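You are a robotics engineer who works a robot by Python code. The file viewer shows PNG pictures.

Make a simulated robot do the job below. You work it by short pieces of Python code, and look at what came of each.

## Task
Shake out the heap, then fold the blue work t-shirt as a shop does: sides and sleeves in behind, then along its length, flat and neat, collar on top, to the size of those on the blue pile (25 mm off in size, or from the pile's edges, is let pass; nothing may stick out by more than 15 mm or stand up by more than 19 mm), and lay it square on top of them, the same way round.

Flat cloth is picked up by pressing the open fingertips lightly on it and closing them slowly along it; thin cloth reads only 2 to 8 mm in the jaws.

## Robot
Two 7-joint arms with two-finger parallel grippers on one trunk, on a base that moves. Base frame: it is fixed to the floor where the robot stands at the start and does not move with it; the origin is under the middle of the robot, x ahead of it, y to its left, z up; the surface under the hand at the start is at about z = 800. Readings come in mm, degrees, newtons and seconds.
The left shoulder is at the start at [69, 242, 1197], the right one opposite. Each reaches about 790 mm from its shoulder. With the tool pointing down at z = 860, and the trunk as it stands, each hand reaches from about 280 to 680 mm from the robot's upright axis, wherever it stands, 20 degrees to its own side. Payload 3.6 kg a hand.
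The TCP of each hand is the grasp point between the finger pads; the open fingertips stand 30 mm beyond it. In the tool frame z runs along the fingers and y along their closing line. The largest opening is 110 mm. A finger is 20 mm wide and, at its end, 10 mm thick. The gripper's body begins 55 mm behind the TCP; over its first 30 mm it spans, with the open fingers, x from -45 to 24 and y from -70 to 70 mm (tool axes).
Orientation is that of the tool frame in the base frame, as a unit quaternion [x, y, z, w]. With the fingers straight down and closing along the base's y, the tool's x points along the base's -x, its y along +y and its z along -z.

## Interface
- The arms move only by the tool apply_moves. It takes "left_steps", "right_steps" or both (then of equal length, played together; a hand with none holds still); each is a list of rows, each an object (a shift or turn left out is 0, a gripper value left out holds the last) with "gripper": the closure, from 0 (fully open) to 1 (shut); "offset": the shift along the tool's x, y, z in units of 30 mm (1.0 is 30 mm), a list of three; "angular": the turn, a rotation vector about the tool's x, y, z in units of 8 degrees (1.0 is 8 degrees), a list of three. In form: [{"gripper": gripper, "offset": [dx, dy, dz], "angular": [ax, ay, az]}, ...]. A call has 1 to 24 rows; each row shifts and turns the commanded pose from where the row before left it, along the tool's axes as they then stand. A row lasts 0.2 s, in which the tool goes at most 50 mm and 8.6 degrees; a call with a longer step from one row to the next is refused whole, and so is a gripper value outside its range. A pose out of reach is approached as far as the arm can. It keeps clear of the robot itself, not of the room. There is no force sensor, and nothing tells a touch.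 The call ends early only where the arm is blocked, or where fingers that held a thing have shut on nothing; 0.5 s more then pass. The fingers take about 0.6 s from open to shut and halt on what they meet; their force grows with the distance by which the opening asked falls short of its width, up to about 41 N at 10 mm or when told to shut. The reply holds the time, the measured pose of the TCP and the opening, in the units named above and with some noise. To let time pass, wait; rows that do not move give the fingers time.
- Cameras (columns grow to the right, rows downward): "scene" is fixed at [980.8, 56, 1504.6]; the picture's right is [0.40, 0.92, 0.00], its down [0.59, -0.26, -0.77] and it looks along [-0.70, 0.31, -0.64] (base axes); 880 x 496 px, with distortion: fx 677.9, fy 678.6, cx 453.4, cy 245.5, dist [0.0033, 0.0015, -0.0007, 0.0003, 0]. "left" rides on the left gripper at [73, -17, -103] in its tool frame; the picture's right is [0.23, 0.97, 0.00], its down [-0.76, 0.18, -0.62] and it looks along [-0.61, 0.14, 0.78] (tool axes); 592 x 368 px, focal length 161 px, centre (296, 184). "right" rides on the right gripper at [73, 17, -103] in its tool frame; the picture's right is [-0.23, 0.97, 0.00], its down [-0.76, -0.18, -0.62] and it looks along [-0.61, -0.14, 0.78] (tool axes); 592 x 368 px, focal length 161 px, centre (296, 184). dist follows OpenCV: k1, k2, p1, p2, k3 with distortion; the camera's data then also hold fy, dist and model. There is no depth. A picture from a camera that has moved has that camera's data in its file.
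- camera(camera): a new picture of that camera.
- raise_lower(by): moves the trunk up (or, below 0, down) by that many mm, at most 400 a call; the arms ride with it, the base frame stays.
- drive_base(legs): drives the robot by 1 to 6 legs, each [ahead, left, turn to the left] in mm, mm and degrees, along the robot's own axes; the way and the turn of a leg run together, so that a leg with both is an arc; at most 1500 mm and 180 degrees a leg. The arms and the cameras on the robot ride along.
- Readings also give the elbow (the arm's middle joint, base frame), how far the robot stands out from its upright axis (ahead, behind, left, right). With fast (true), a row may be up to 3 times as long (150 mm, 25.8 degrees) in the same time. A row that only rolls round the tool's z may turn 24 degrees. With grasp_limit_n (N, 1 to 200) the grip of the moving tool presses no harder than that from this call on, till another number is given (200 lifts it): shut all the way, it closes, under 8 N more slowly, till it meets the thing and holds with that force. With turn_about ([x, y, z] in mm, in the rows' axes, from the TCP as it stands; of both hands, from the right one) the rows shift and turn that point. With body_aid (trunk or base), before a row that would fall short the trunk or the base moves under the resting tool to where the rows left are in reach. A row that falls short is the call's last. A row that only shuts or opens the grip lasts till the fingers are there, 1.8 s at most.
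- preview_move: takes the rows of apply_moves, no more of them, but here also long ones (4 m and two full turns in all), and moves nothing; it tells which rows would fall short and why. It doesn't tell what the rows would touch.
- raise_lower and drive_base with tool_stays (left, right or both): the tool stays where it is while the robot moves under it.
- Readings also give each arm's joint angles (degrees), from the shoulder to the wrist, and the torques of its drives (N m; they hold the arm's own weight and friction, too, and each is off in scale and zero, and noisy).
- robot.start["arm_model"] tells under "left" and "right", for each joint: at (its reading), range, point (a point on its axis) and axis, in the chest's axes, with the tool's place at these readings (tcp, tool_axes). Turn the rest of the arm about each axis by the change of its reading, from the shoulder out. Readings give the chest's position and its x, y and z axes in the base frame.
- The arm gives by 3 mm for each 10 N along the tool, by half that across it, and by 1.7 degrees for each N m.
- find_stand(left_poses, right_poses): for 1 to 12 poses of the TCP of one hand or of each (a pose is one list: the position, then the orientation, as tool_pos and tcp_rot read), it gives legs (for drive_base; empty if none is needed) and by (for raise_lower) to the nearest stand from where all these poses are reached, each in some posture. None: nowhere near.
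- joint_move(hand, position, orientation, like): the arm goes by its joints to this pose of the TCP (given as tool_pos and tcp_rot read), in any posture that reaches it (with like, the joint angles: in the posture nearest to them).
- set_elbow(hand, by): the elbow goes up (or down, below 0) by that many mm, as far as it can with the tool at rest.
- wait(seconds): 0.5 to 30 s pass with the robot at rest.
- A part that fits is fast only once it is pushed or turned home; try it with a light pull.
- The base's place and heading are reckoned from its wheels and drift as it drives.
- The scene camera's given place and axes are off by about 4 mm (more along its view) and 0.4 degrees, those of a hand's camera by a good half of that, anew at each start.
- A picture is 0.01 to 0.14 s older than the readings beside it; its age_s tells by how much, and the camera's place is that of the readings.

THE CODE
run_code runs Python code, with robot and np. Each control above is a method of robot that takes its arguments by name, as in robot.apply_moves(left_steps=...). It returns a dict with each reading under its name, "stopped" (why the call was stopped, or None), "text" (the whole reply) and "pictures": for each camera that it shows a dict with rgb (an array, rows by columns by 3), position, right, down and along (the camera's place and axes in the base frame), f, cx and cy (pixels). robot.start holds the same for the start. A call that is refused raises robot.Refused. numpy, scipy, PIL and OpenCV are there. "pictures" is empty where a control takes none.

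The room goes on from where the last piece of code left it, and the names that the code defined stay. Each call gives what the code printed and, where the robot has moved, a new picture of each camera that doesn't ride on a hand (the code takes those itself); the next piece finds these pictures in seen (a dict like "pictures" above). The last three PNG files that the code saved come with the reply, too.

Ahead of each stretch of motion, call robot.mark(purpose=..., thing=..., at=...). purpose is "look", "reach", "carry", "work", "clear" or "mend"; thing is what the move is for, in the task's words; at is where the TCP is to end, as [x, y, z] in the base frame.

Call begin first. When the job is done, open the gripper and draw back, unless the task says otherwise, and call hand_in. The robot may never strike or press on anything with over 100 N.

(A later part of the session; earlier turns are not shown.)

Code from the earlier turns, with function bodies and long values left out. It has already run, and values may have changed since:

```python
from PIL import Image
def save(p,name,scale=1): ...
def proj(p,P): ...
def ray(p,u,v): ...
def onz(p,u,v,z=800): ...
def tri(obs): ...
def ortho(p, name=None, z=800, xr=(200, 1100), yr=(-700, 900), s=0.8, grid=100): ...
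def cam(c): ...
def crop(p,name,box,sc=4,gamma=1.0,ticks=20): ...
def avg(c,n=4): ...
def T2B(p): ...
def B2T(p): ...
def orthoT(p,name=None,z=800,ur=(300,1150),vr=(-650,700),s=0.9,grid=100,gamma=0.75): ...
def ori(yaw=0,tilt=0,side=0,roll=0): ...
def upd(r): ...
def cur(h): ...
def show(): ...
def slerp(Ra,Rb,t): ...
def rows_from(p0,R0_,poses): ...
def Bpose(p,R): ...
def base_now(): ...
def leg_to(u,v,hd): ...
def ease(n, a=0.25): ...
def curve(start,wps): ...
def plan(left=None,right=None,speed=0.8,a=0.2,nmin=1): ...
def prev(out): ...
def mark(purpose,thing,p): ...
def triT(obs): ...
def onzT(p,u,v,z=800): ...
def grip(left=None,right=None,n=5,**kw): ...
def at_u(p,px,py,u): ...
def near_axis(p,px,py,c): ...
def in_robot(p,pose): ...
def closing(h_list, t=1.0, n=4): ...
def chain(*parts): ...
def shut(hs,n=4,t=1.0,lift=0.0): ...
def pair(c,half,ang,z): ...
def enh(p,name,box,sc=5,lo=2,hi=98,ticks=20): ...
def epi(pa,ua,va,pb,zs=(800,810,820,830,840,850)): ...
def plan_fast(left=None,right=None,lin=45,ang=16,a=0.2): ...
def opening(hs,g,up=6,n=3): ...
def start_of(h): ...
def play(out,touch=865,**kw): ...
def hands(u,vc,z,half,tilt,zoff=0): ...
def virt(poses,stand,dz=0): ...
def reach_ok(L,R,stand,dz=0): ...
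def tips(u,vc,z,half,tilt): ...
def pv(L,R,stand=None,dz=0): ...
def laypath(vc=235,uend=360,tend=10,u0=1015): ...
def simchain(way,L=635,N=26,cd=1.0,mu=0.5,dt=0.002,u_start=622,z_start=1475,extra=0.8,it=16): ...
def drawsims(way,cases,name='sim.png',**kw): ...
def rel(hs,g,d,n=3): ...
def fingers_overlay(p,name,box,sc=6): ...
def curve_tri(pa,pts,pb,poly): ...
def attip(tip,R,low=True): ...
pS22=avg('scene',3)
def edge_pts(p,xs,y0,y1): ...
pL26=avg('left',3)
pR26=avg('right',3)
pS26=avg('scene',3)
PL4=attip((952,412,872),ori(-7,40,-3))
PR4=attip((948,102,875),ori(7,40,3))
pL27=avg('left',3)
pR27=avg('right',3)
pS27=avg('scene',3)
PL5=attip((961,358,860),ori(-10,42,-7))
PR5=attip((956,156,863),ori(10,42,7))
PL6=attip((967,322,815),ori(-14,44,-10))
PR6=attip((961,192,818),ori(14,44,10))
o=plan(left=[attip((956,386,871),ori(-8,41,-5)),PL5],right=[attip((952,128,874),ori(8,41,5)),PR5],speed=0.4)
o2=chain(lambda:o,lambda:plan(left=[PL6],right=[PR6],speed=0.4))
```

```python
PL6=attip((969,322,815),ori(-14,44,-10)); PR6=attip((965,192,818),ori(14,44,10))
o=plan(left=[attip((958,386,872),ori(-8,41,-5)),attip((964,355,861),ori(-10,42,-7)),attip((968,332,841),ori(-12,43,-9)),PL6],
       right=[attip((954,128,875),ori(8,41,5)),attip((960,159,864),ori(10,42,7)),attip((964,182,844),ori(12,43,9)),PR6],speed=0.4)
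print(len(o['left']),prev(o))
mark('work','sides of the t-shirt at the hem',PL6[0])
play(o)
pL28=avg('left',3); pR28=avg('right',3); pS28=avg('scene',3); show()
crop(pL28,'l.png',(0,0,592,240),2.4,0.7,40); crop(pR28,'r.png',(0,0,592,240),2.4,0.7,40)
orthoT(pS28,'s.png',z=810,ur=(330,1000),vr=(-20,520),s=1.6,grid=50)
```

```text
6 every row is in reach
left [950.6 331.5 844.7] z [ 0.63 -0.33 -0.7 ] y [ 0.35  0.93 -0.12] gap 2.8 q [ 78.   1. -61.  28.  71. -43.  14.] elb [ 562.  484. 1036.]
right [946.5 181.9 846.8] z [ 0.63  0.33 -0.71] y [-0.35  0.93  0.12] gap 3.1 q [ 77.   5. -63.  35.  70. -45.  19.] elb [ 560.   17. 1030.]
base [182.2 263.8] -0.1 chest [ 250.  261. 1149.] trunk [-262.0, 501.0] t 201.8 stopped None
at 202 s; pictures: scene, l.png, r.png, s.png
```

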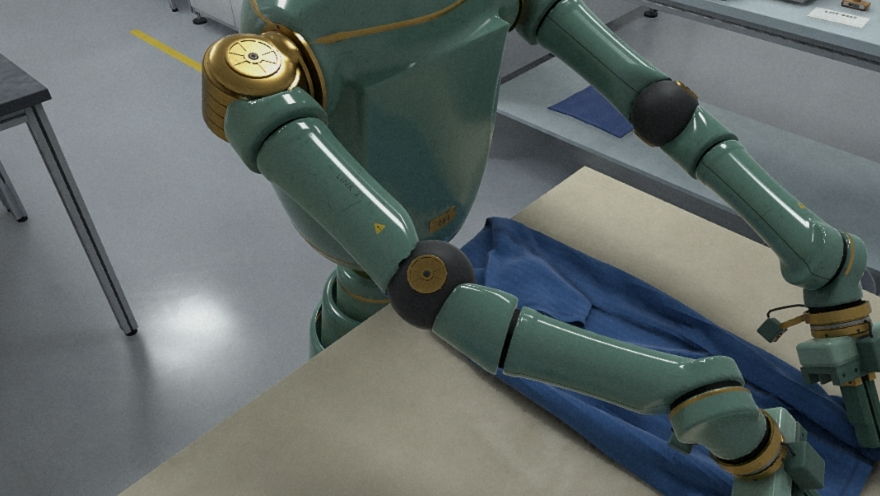

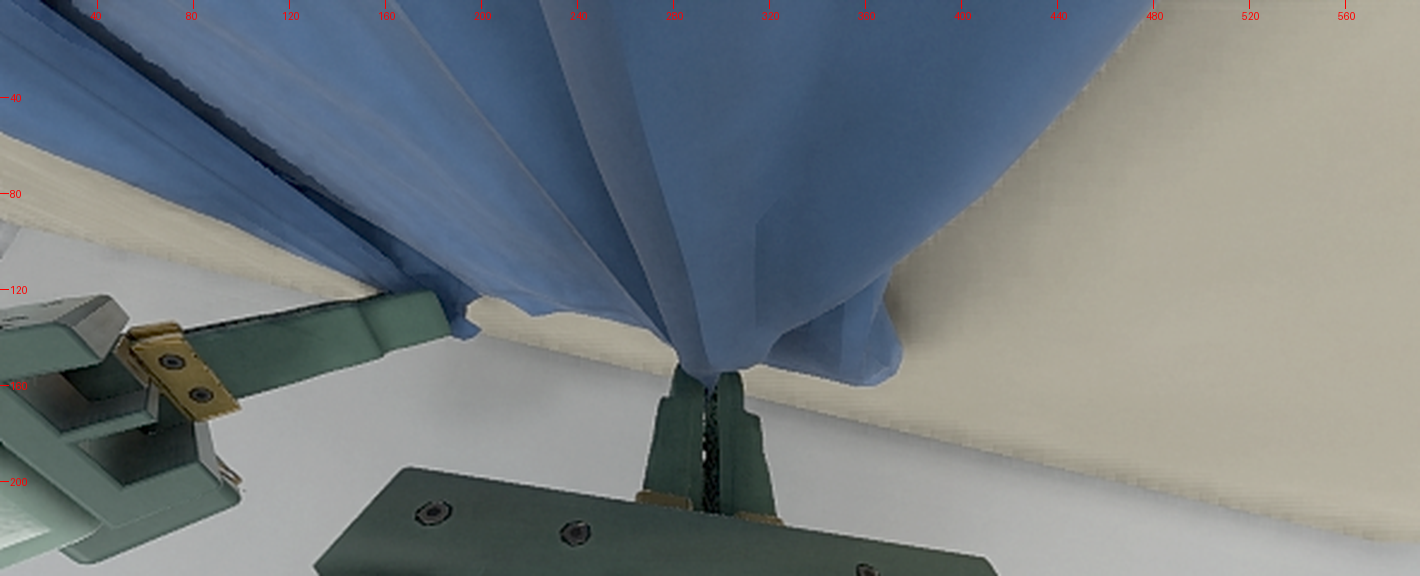

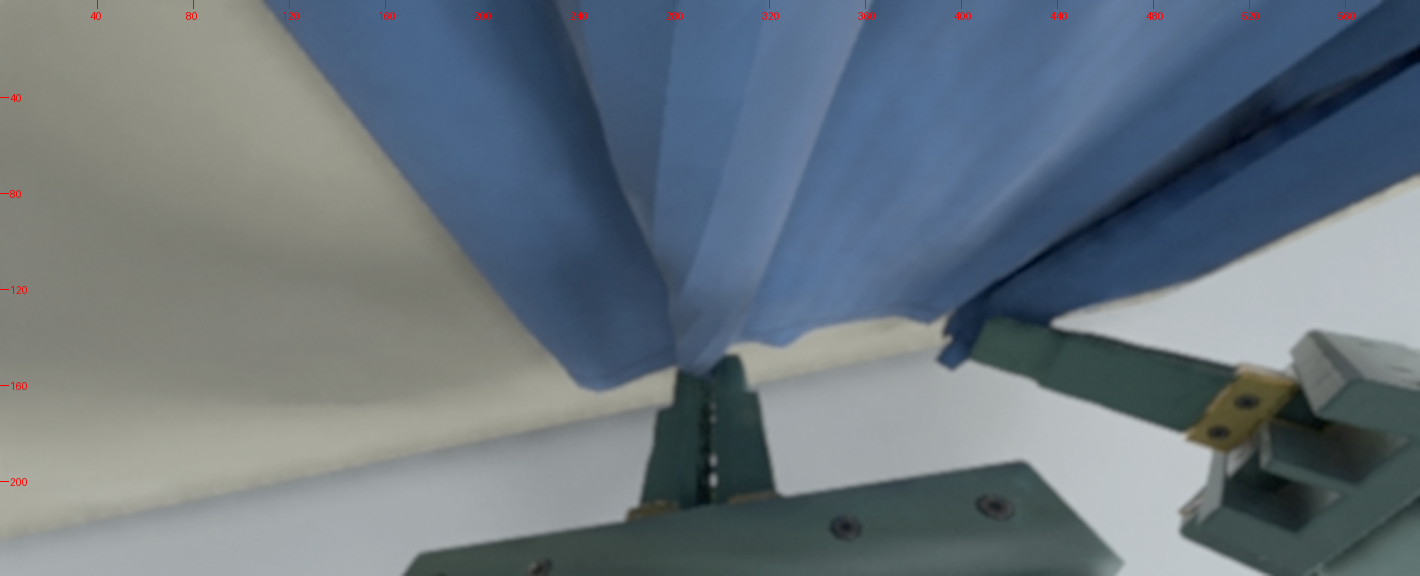

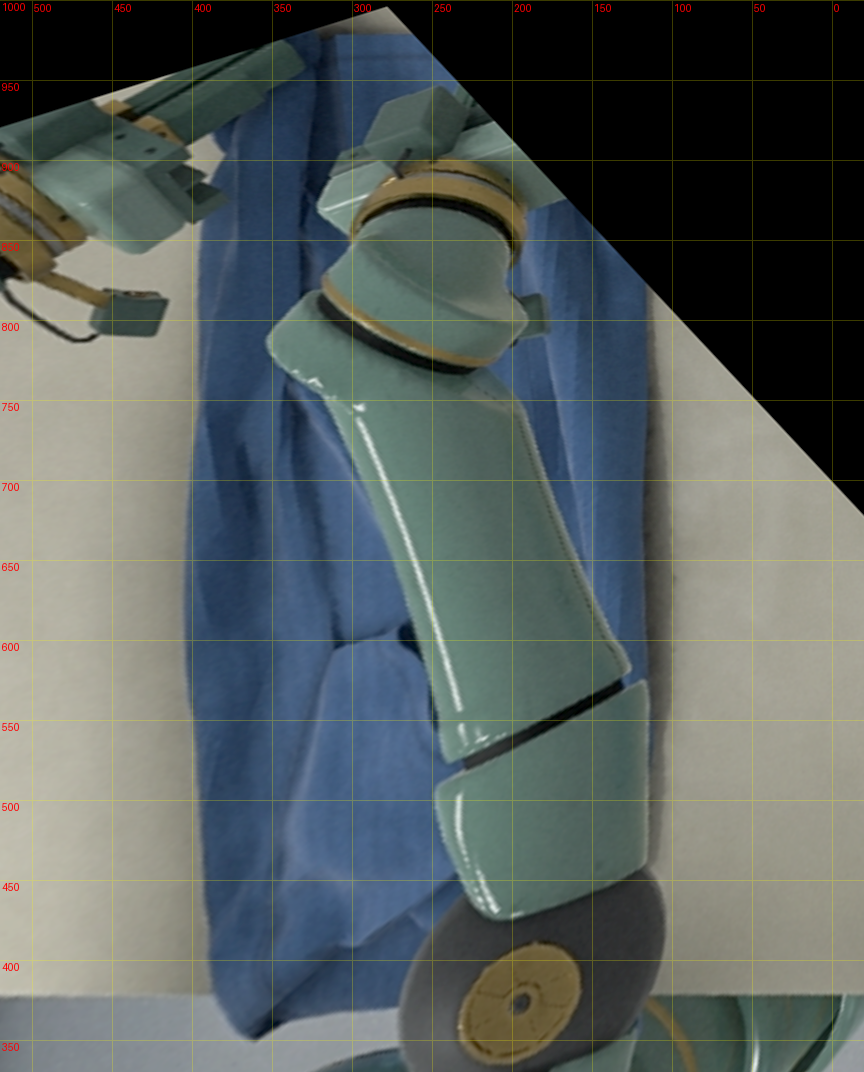

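```python
PL7=attip((925,385,865),ori(0,36)); PR7=attip((925,132,865),ori(0,36))
o=chain(lambda:rel(['left','right'],0.82,{'left':(0,-2,4),'right':(0,2,4)},2),
        lambda:plan(left=[(PL6[0]+[-6,2,28],PL6[1],0.78),(PL7[0],PL7[1],0.6)],right=[(PR6[0]+[-6,-2,28],PR6[1],0.78),(PR7[0],PR7[1],0.6)],speed=0.55))
print(len(o['left']),prev(o))
mark('clear','sides of the t-shirt at the hem',PL7[0])
play(o)
pL29=avg('left',4); pR29=avg('right',4); pS29=avg('scene',4); show()
crop(pL29,'l.png',(0,0,592,240),2.4,0.7,40); crop(pR29,'r.png',(0,0,592,240),2.4,0.7,40)
crop(pS29,'s.png',(380,190,880,496),2.8,0.7,20)
```

```text
8 every row is in reach
left [908.  384.8 895.2] z [ 0.59  0.   -0.81] y [-0.  1. -0.] gap 45.1 q [ 79.  14. -67.  60.  61. -79.  68.] elb [ 561.  554. 1044.]
right [907.6 131.5 894.6] z [ 0.59 -0.01 -0.81] y [ 0.  1. -0.] gap 45.1 q [ 80.  15. -68.  61.  62. -79.  68.] elb [ 561.  -37. 1045.]
base [182.2 263.8] -0.1 chest [ 250.  261. 1148.] trunk [-262.0, 501.0] t 204.6 stopped None
at 205 s; pictures: scene, l.png, r.png, s.png
```

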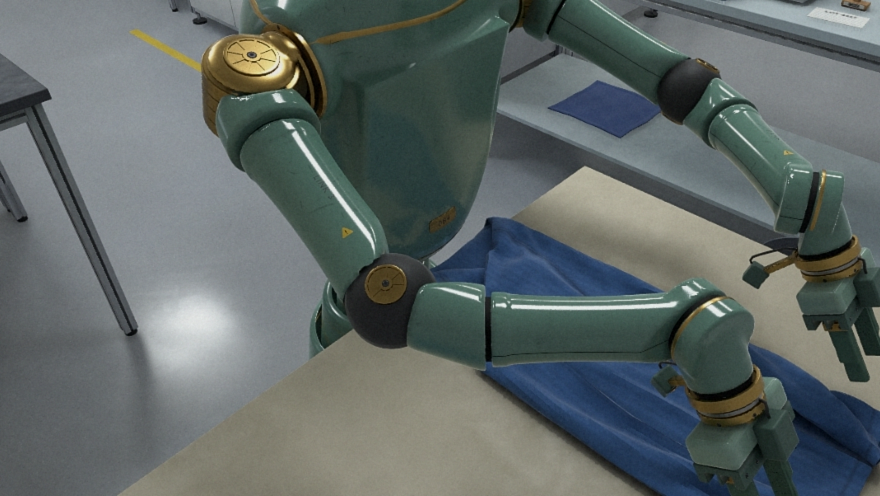

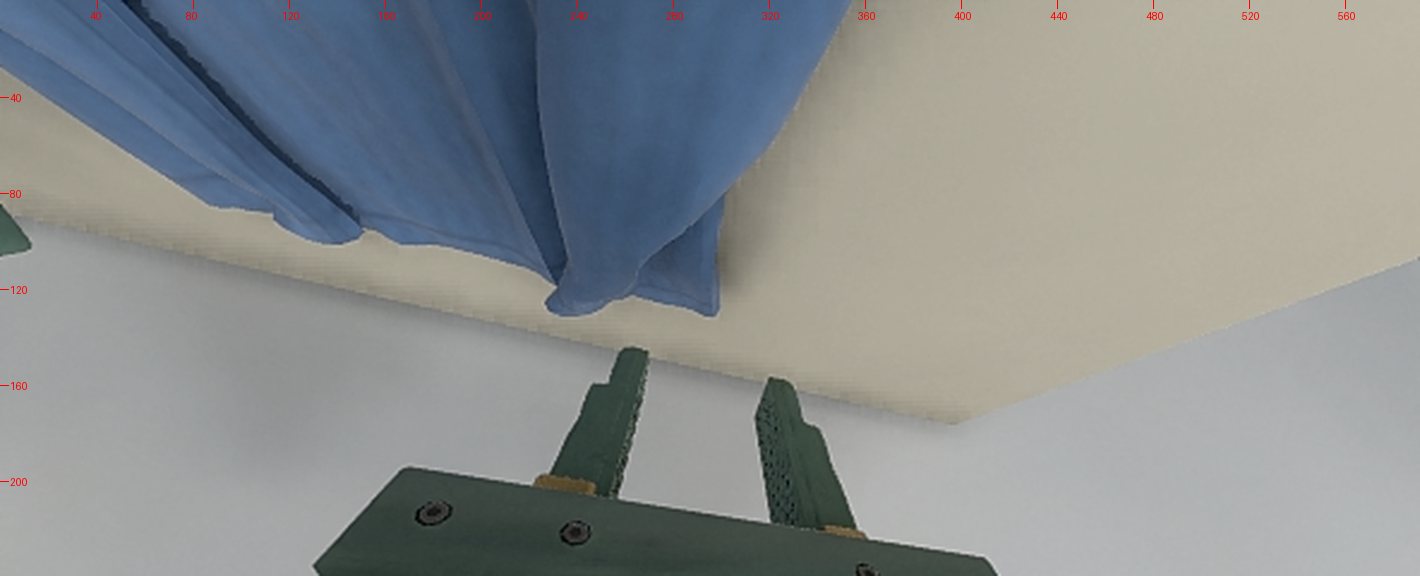

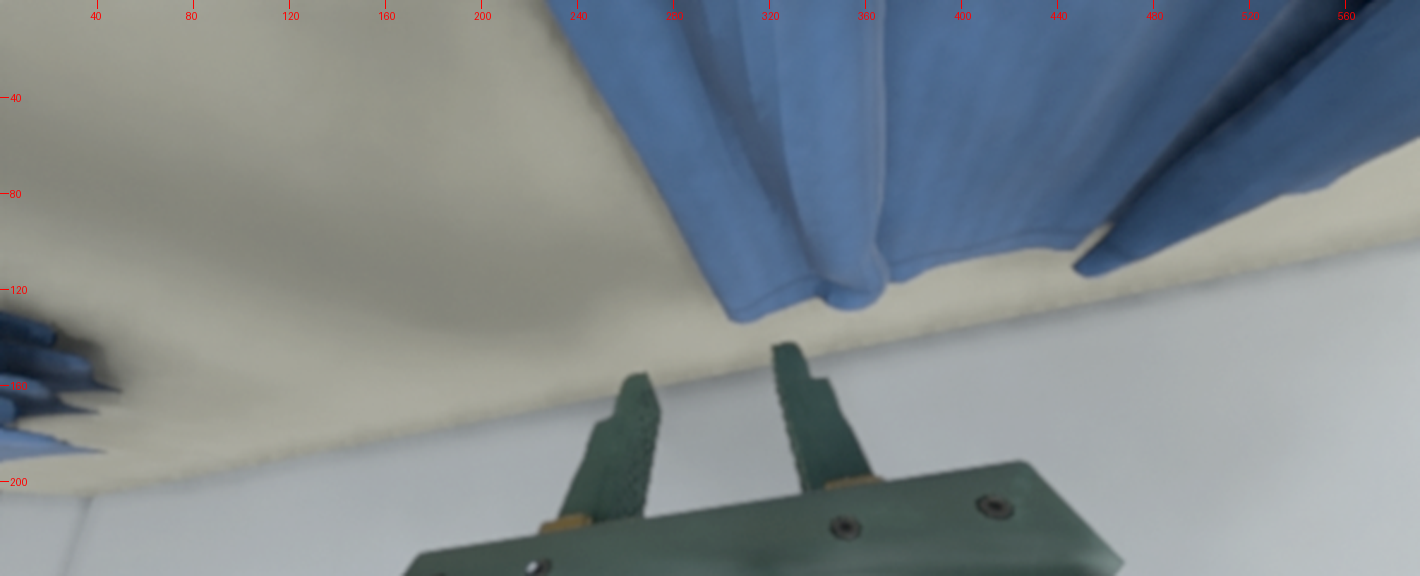

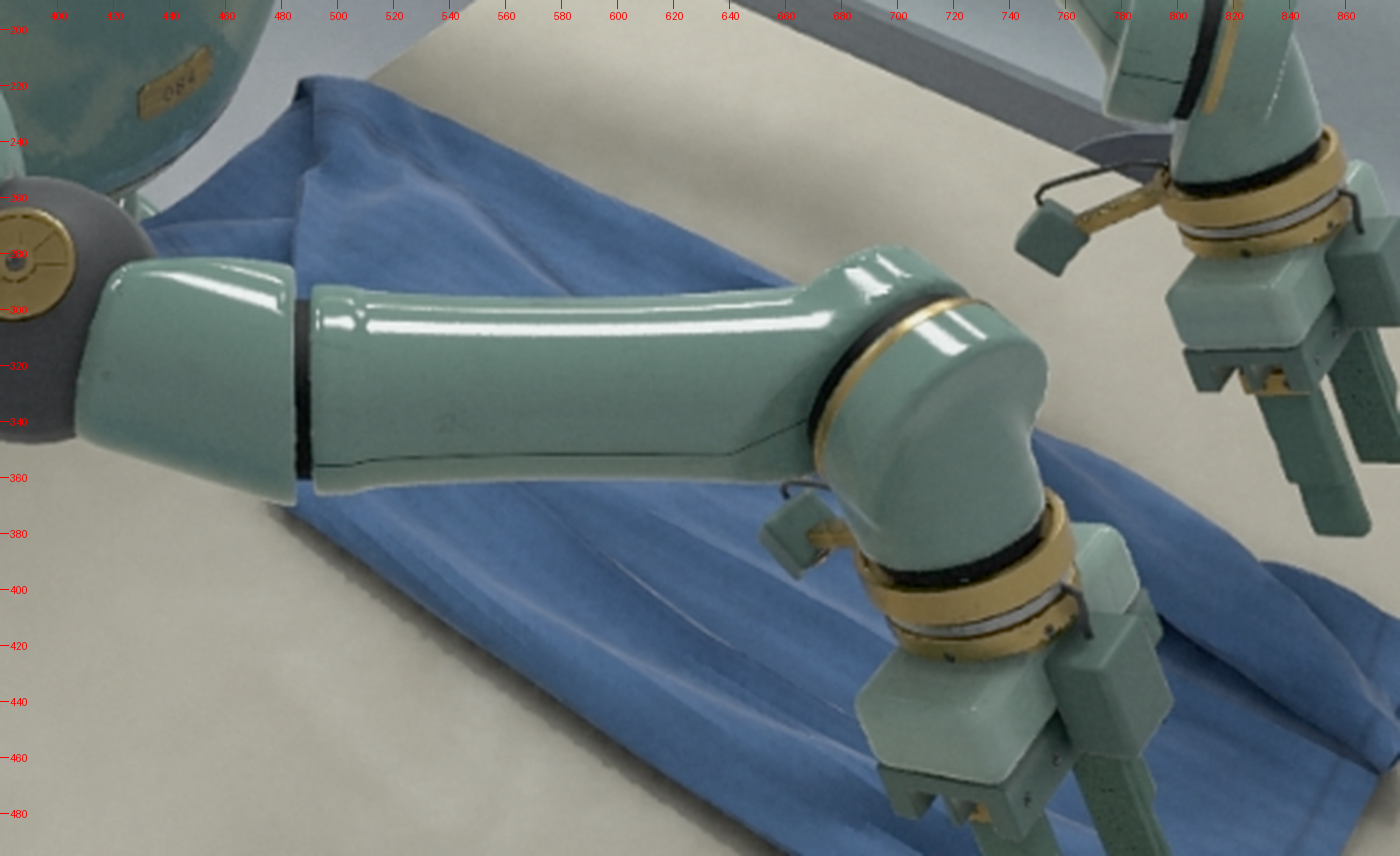

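```python
crop(pL29,'l.png',(60,20,360,150),4.6,0.6,20); crop(pR29,'r.png',(260,20,560,150),4.6,0.6,20)
a=orthoT(pL29,None,z=808,ur=(800,1020),vr=(80,440),s=3); b=orthoT(pR29,None,z=811,ur=(800,1020),vr=(80,440),s=3)
orthoT(pL29,'a.png',z=808,ur=(800,1020),vr=(80,440),s=3,grid=50); orthoT(pR29,'b.png',z=811,ur=(800,1020),vr=(80,440),s=3,grid=50)
Image.fromarray(np.vstack([np.array(Image.open('a.png')),np.array(Image.open('b.png'))])).save('s.png')
crop(pL29,'l.png',(60,20,360,150),4.6,0.6,20); crop(pR29,'r.png',(260,20,560,150),4.6,0.6,20)
```

```text
at 205 s; pictures: s.png, l.png, r.png
```

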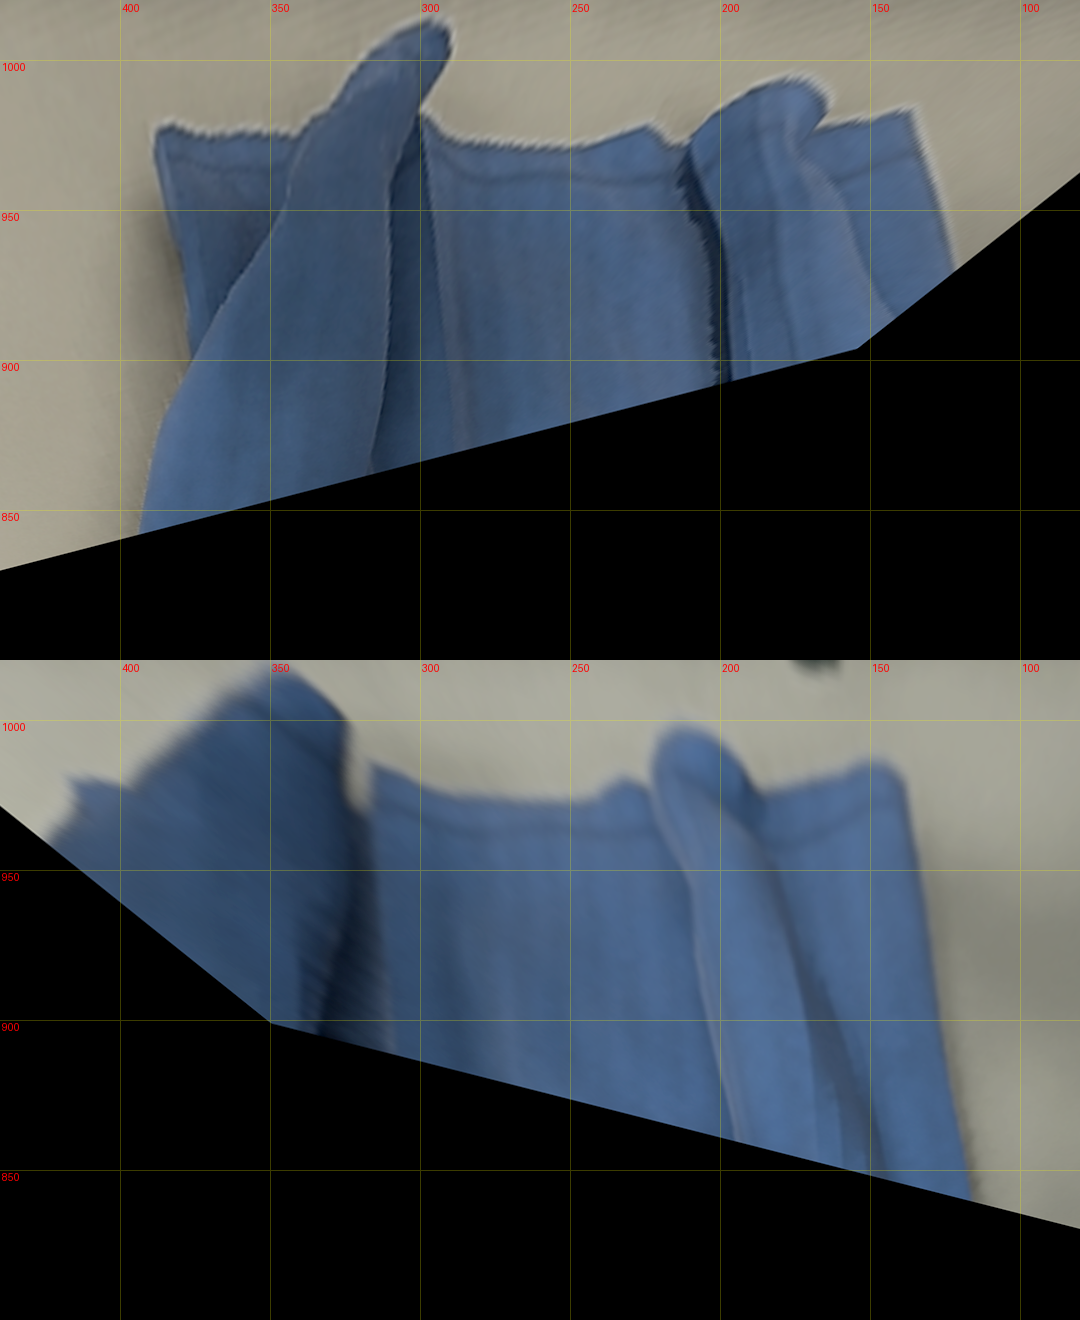

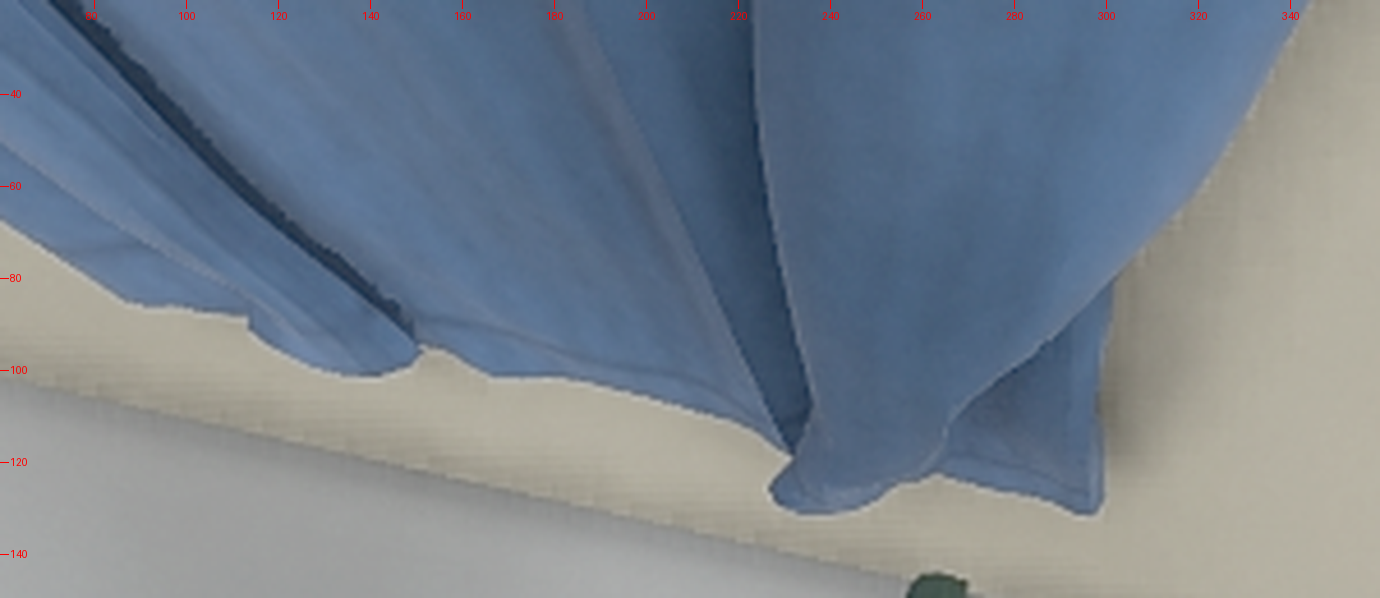

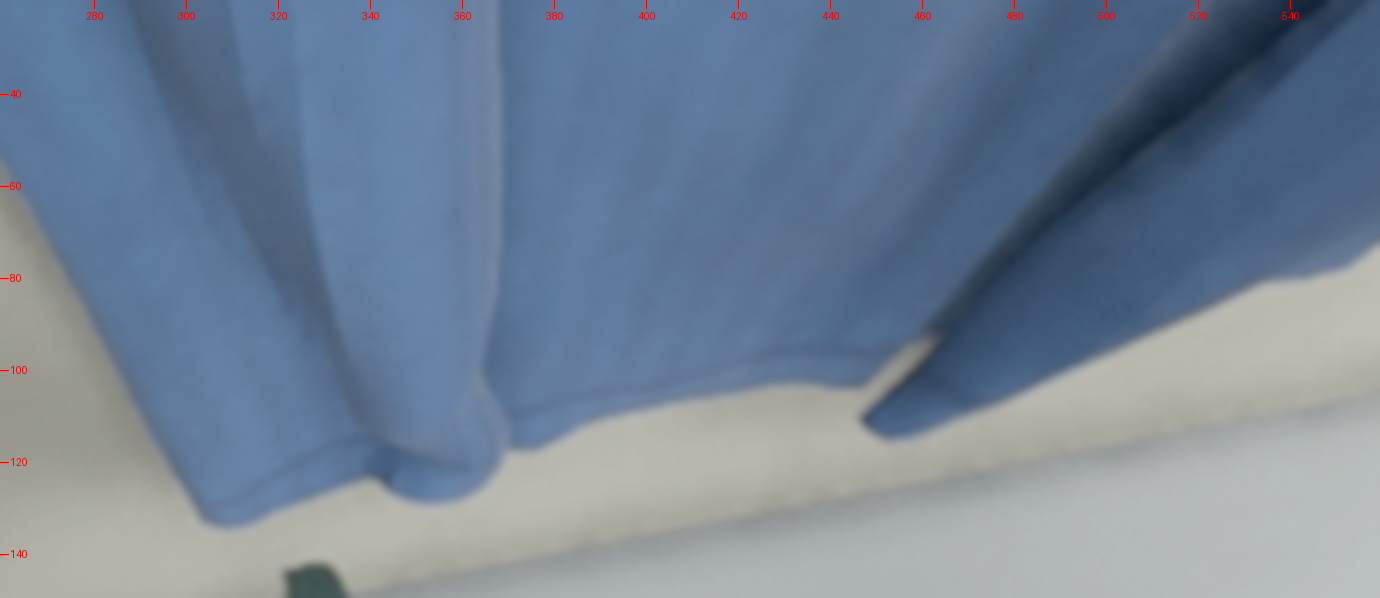

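```python
for h in ('left','right'): print(h,[j['range'] for j in robot.start['arm_model'][h]['joints']] if isinstance(robot.start['arm_model'][h],dict) and 'joints' in robot.start['arm_model'][h] else robot.start['arm_model'][h])
def atp(p,R): return (np.array(p,float)-R@np.array([4,0,25.]),R)
VC=260
def pair(u,z,half,yaw,tilt,roll=0,vc=None,side=0):
    vc=VC if vc is None else vc
    return atp((u,vc+half,z),ori(-yaw,tilt,-side,-roll)),atp((u,vc-half,z+3),ori(yaw,tilt,side,roll))
def pvp(seq,stand=None,dz=0):
    P=[pair(*s) for s in seq]; return pv([p[0] for p in P],[p[1] for p in P],stand,dz)
first=[(961,810,120,0,40),(900,875,128,20,48),(830,945,129,45,55),(750,1025,129,65,60),(655,1110,129,80,62)]
print(pvp(first))
second=[(590,1065,129,85,60,10),(520,995,129,90,55,25),(450,920,129,90,50,45),(400,865,129,90,45,60),(368,835,129,90,45,70)]
for n in range(1,4): print(n,pvp(first+second[:n])[:300])
for st,dz in (((60,260,0),0),((20,260,0),0),((20,260,0),100),((-40,260,0),50),((-40,260,0),150)):
    print(st,dz,pvp([first[-1]]+second,st,dz)[:500])
```

```text
left {'at': [149.02, 82.17, -120.28, 121.62, 154.57, -131.5, 87.87], 'range': [[-66.0, 170.0], [-23.0, 147.0], [-147.0, 147.0], [2.0, 144.0], [-164.0, 164.0], [-164.0, 164.0], [-172.0, 172.0]], 'point': [[19.4, 173.4, 0.2], [19.4, 241.4, 0.3], [26.0, 334.2, 11.2], [66.7, 547.1, 50.6], [146.9, 512.8, 92.3], [285.2, 391.5, 159.4], [292.4, 391.5, 104.9]], 'axis': [[0.0, -1.0, -0.0002], [-0.8576, -0.0001, 0.5143], [-0.07, -0.9907, -0.117], [0.4837, 0.0689, -0.8725], [-0.7062, 0.6196, -0.3426], [-0.9237, -0.0347, 0.3815], [-0.1321, -0.0007, 0.9912]], 'slides': [False, False, False, False, False, False, False], 'tcp': [310.3, 391.6, -28.9], 'tool_axes': [[-0.9912, -0.0025, -0.1321], [-0.0026, 1.0, 0.0003], [0.1321, 0.0007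, -0.9912]]}
right {'at': [126.19, 3.69, -96.14, 103.82, 146.16, -96.25, 125.02], 'range': [[-66.0, 170.0], [-23.0, 147.0], [-147.0, 147.0], [2.0, 144.0], [-164.0, 164.0], [-164.0, 164.0], [-172.0, 172.0]], 'point': [[19.4, -173.9, 0.2], [19.4, -242.0, 0.2], [94.8, -248.0, 55.3], [274.0, -233.2, 182.7], [290.1, -137.9, 181.7], [274.3, 53.8, 145.0], [281.7, 53.5, 90.5]], 'axis': [[0.0, -1.0, -0.0002], [0.5908, 0.0002, -0.8068], [0.8051, -0.0645, 0.5896], [-0.5819, 0.1065, 0.8063], [-0.0809, 0.9789, -0.1877], [0.7683, 0.4971, -0.4033], [0.1353, -0.0067, -0.9908]], 'slides': [False, False, False, False, False, False, False], 'tcp': [300.0, 52.6, -43.3], 'tool_axes': [[-0.9908, -0.005, -0.1352], [-0.004, 1.0, -0.0073], [0.1353, -0.0067, -0.9908]]}
every row is in reach
1 every row is in reach
2 every row is in reach
3 left hand would fall short: row 8 (row 8: joint 4 at its end (1 is at the shoulder); short by 76.0 mm and 15.0 degrees; the last pose is in reach with the trunk moved by 50.0 mm; with body_aid the robot looks for a place from which the rows are in reach) | right hand would fall short: row 8 (row 8: 
(60, 260, 0) 0 every row is in reach
(20, 260, 0) 0 every row is in reach
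(20, 260, 0) 100 every row is in reach
(-40, 260, 0) 50 every row is in reach
(-40, 260, 0) 150 every row is in reach
at 205 s; pictures: scene
```

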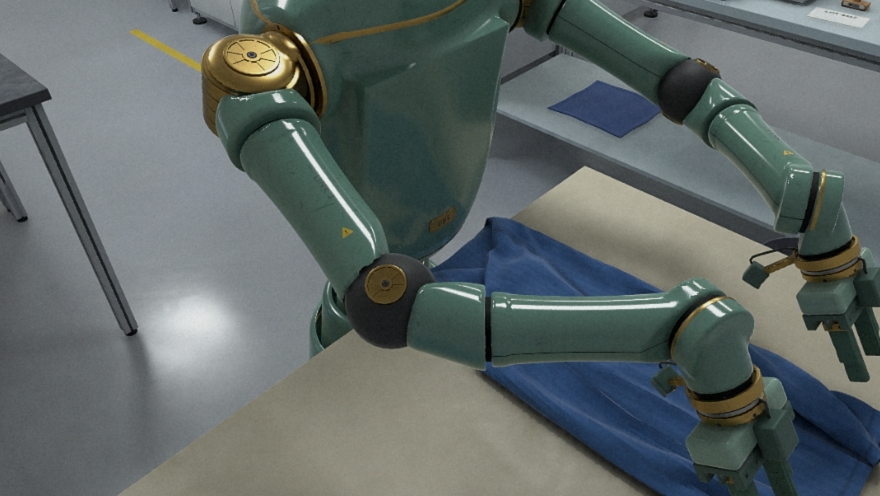

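```python
PL8=attip((966,380,805),ori(0,39)); PR8=attip((967,142,808.5),ori(0,39))
o=plan(left=[(PL8[0]+[-8,0,24],PL8[1],0.72),(PL8[0],PL8[1],0.72)],right=[(PR8[0]+[-8,0,24],PR8[1],0.72),(PR8[0],PR8[1],0.72)],speed=0.4)
print(len(o['left']),prev(o))
mark('reach','hem corners of the t-shirt',PL8[0])
play(o)
pL30=avg('left',3); pR30=avg('right',3); show()
crop(pL30,'l.png',(200,60,400,220),6,0.7,20); crop(pR30,'r.png',(200,60,400,220),6,0.7,20)
```

```text
4 every row is in reach
left [946.3 379.6 834.8] z [ 0.63 -0.   -0.78] y [-0.  1. -0.] gap 31.1 q [ 79.   2. -69.  32.  54. -56.  53.] elb [ 563.  487. 1039.]
right [947.7 142.8 838. ] z [ 0.63  0.   -0.77] y [-0.  1.  0.] gap 31.1 q [ 79.   2. -70.  32.  54. -56.  53.] elb [ 564.   34. 1041.]
base [182.2 263.8] -0.1 chest [ 250.  261. 1149.] trunk [-262.0, 501.0] t 205.8 stopped None
at 206 s; pictures: scene, l.png, r.png
```

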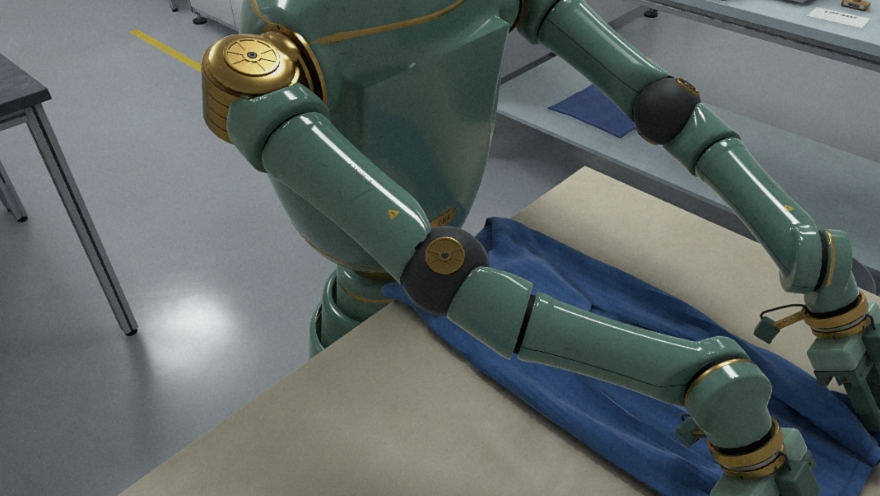

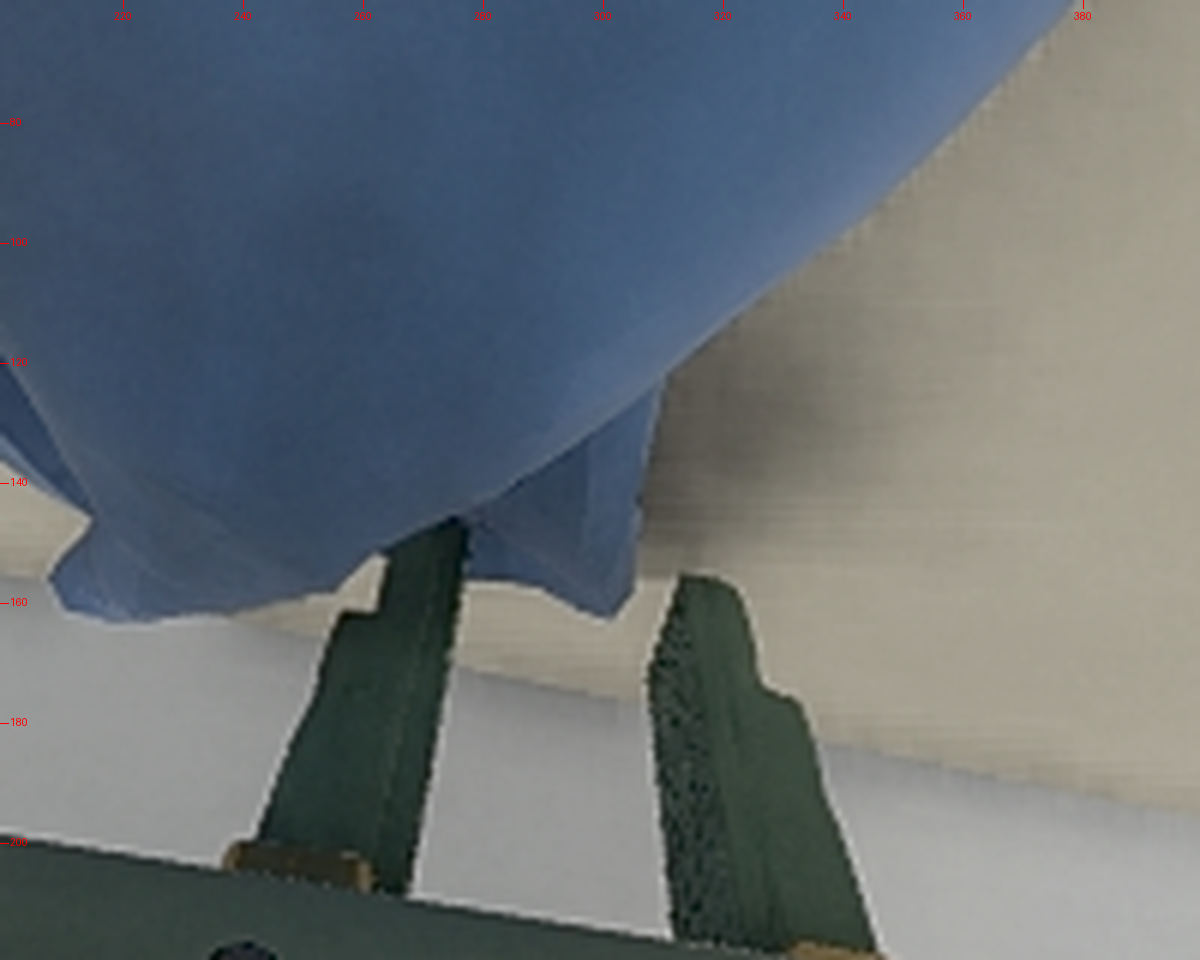

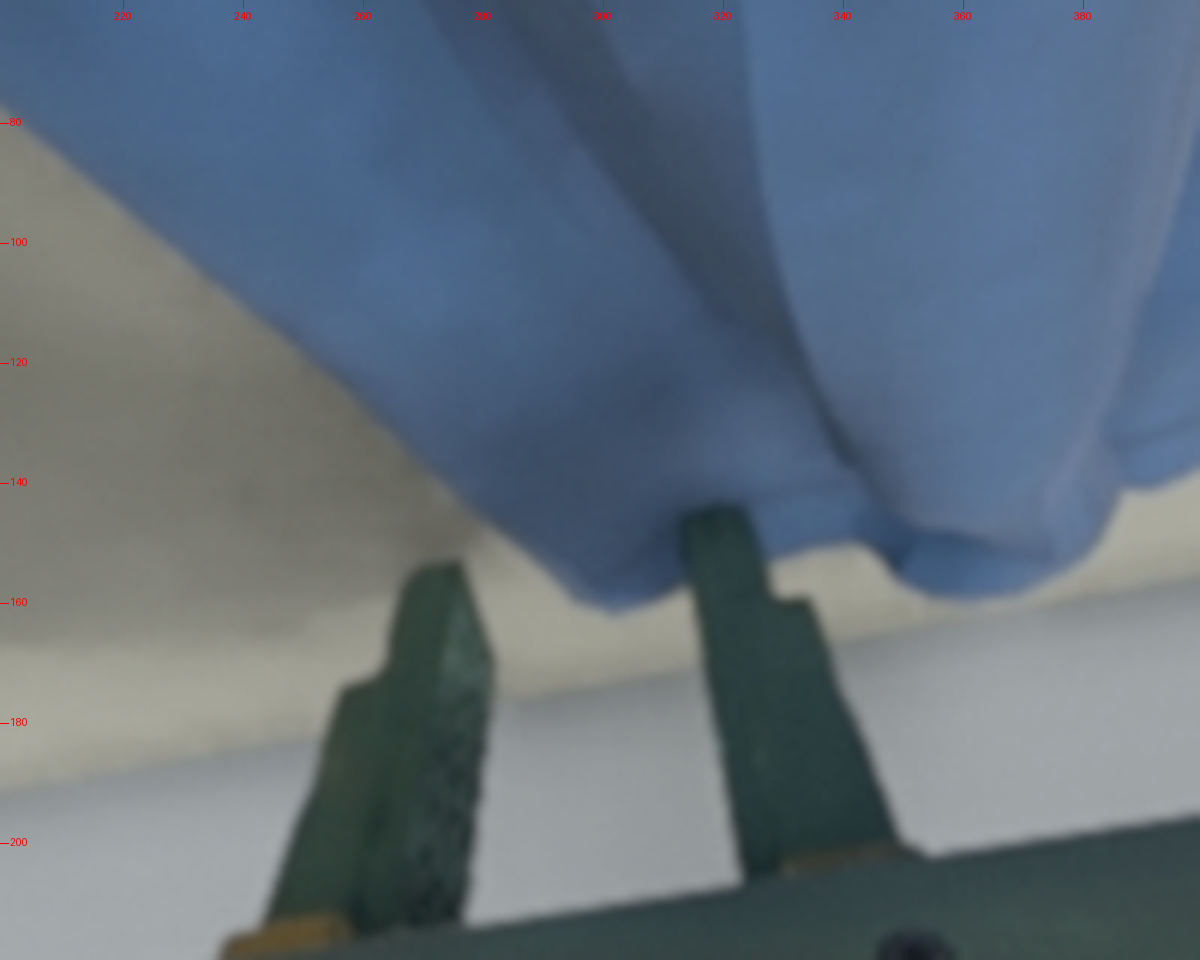

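```python
a=PL8[0]+[0,0,-1.5]; b=PR8[0]+[0,0,-0.3]
o={'left':[(a,PL8[1],0.82),(a,PL8[1],1.0)],'right':[(b,PR8[1],0.82),(b,PR8[1],1.0)]}
mark('reach','hem corners of the t-shirt',a)
play(o)
pL31=avg('left',3); pR31=avg('right',3); show()
crop(pL31,'l.png',(200,60,400,220),6,0.7,20); crop(pR31,'r.png',(200,60,400,220),6,0.7,20)
```

```text
left [946.7 379.5 833. ] z [ 0.63 -0.   -0.78] y [-0.  1. -0.] gap 1.8 q [ 79.   2. -69.  30.  54. -56.  52.] elb [ 563.  485. 1039.]
right [948.9 142.3 838. ] z [ 0.63  0.   -0.77] y [0. 1. 0.] gap 1.8 q [ 80.   2. -70.  30.  54. -55.  52.] elb [ 564.   37. 1042.]
base [182.2 263.8] -0.1 chest [ 250.  261. 1149.] trunk [-262.0, 501.0] t 206.8 stopped None
at 207 s; pictures: scene, l.png, r.png
```

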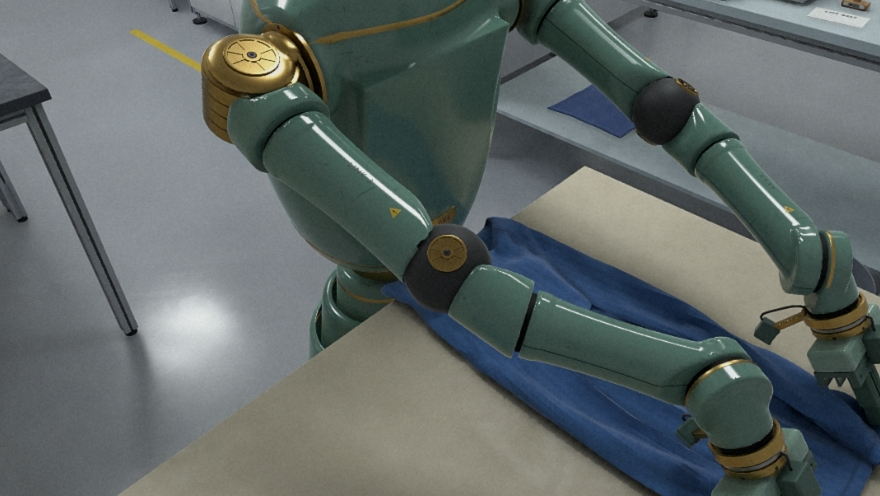

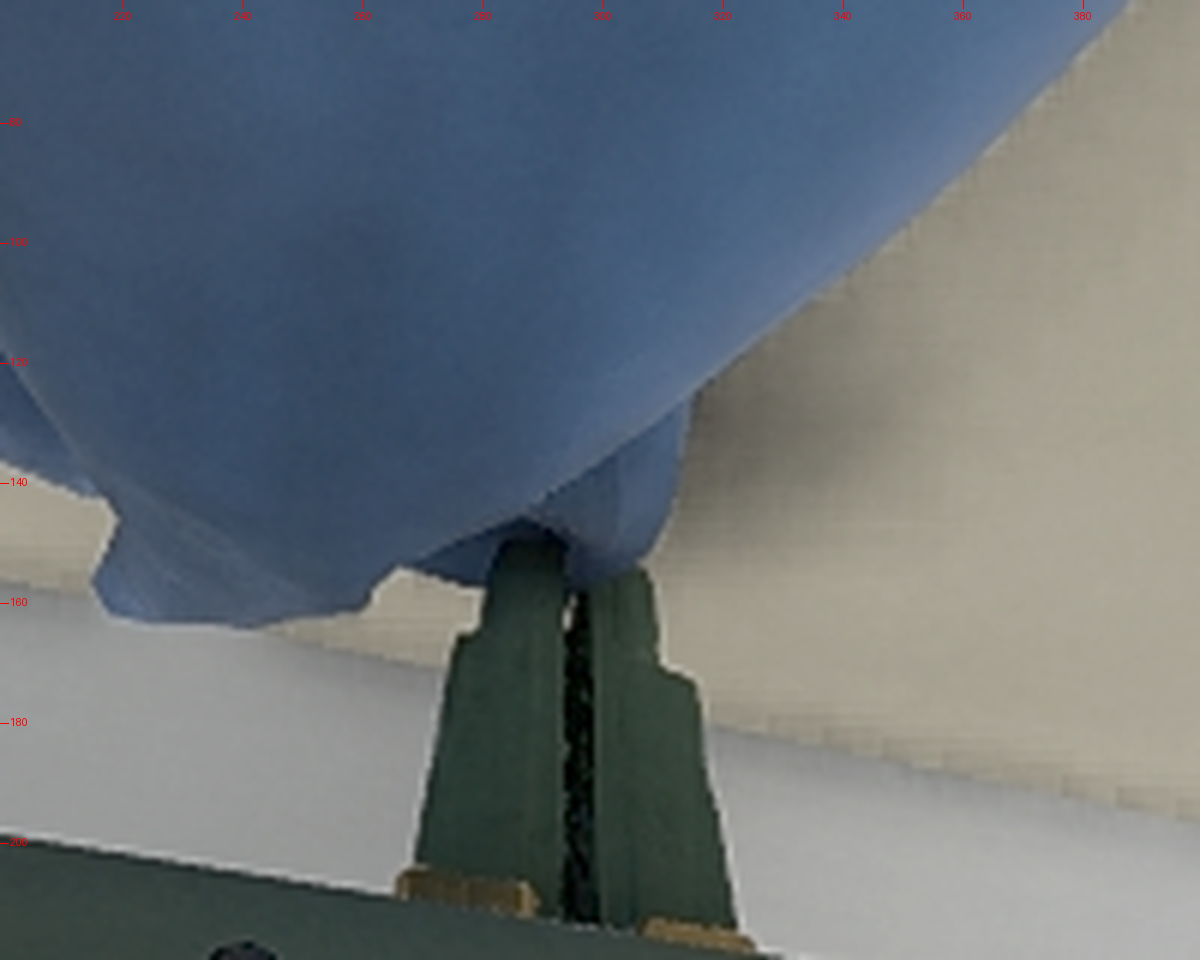

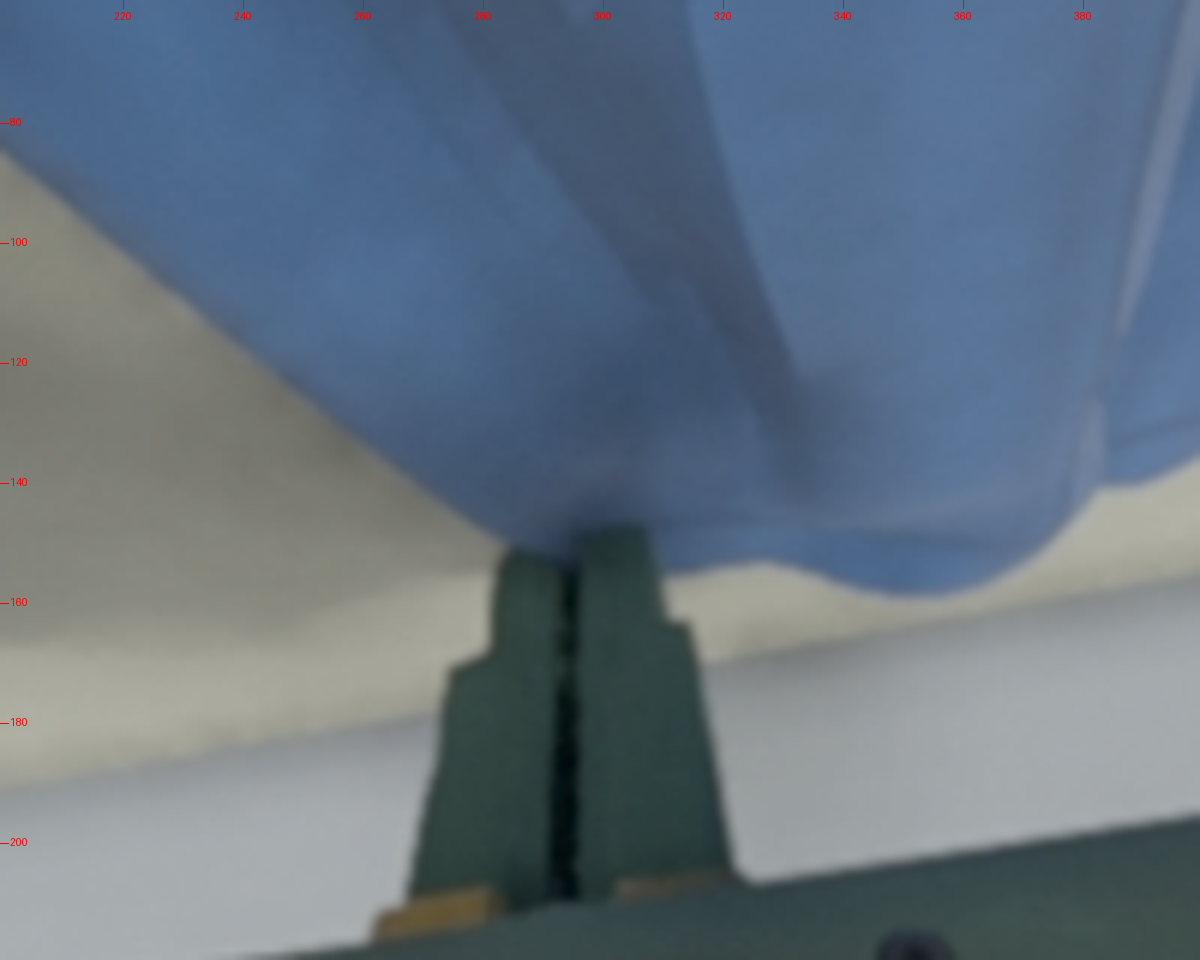

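```python
A=atp((935,384,836),ori(-5,42)); B=atp((936,137,839),ori(5,42))
o=plan(left=[A],right=[B],speed=0.3,nmin=3)
mark('work','hem of the t-shirt',A[0])
play(o)
pL32=avg('left',3); pR32=avg('right',3); show()
crop(pL32,'l.png',(0,0,592,240),2.4,0.7,40); crop(pR32,'r.png',(0,0,592,240),2.4,0.7,40)
```

```text
left [921.  385.5 857.3] z [ 0.66 -0.06 -0.74] y [ 0.09  1.   -0.01] gap 1.8 q [ 75.  15. -69.  57.  52. -64.  60.] elb [ 553.  555. 1023.]
right [921.8 136.5 861. ] z [ 0.67  0.06 -0.74] y [-0.09  1.   -0.  ] gap 1.8 q [ 77.  15. -72.  57.  54. -63.  61.] elb [ 556.  -35. 1030.]
base [182.2 263.8] -0.1 chest [ 250.  261. 1148.] trunk [-262.0, 501.0] t 208.5 stopped None
at 209 s; pictures: scene, l.png, r.png
```

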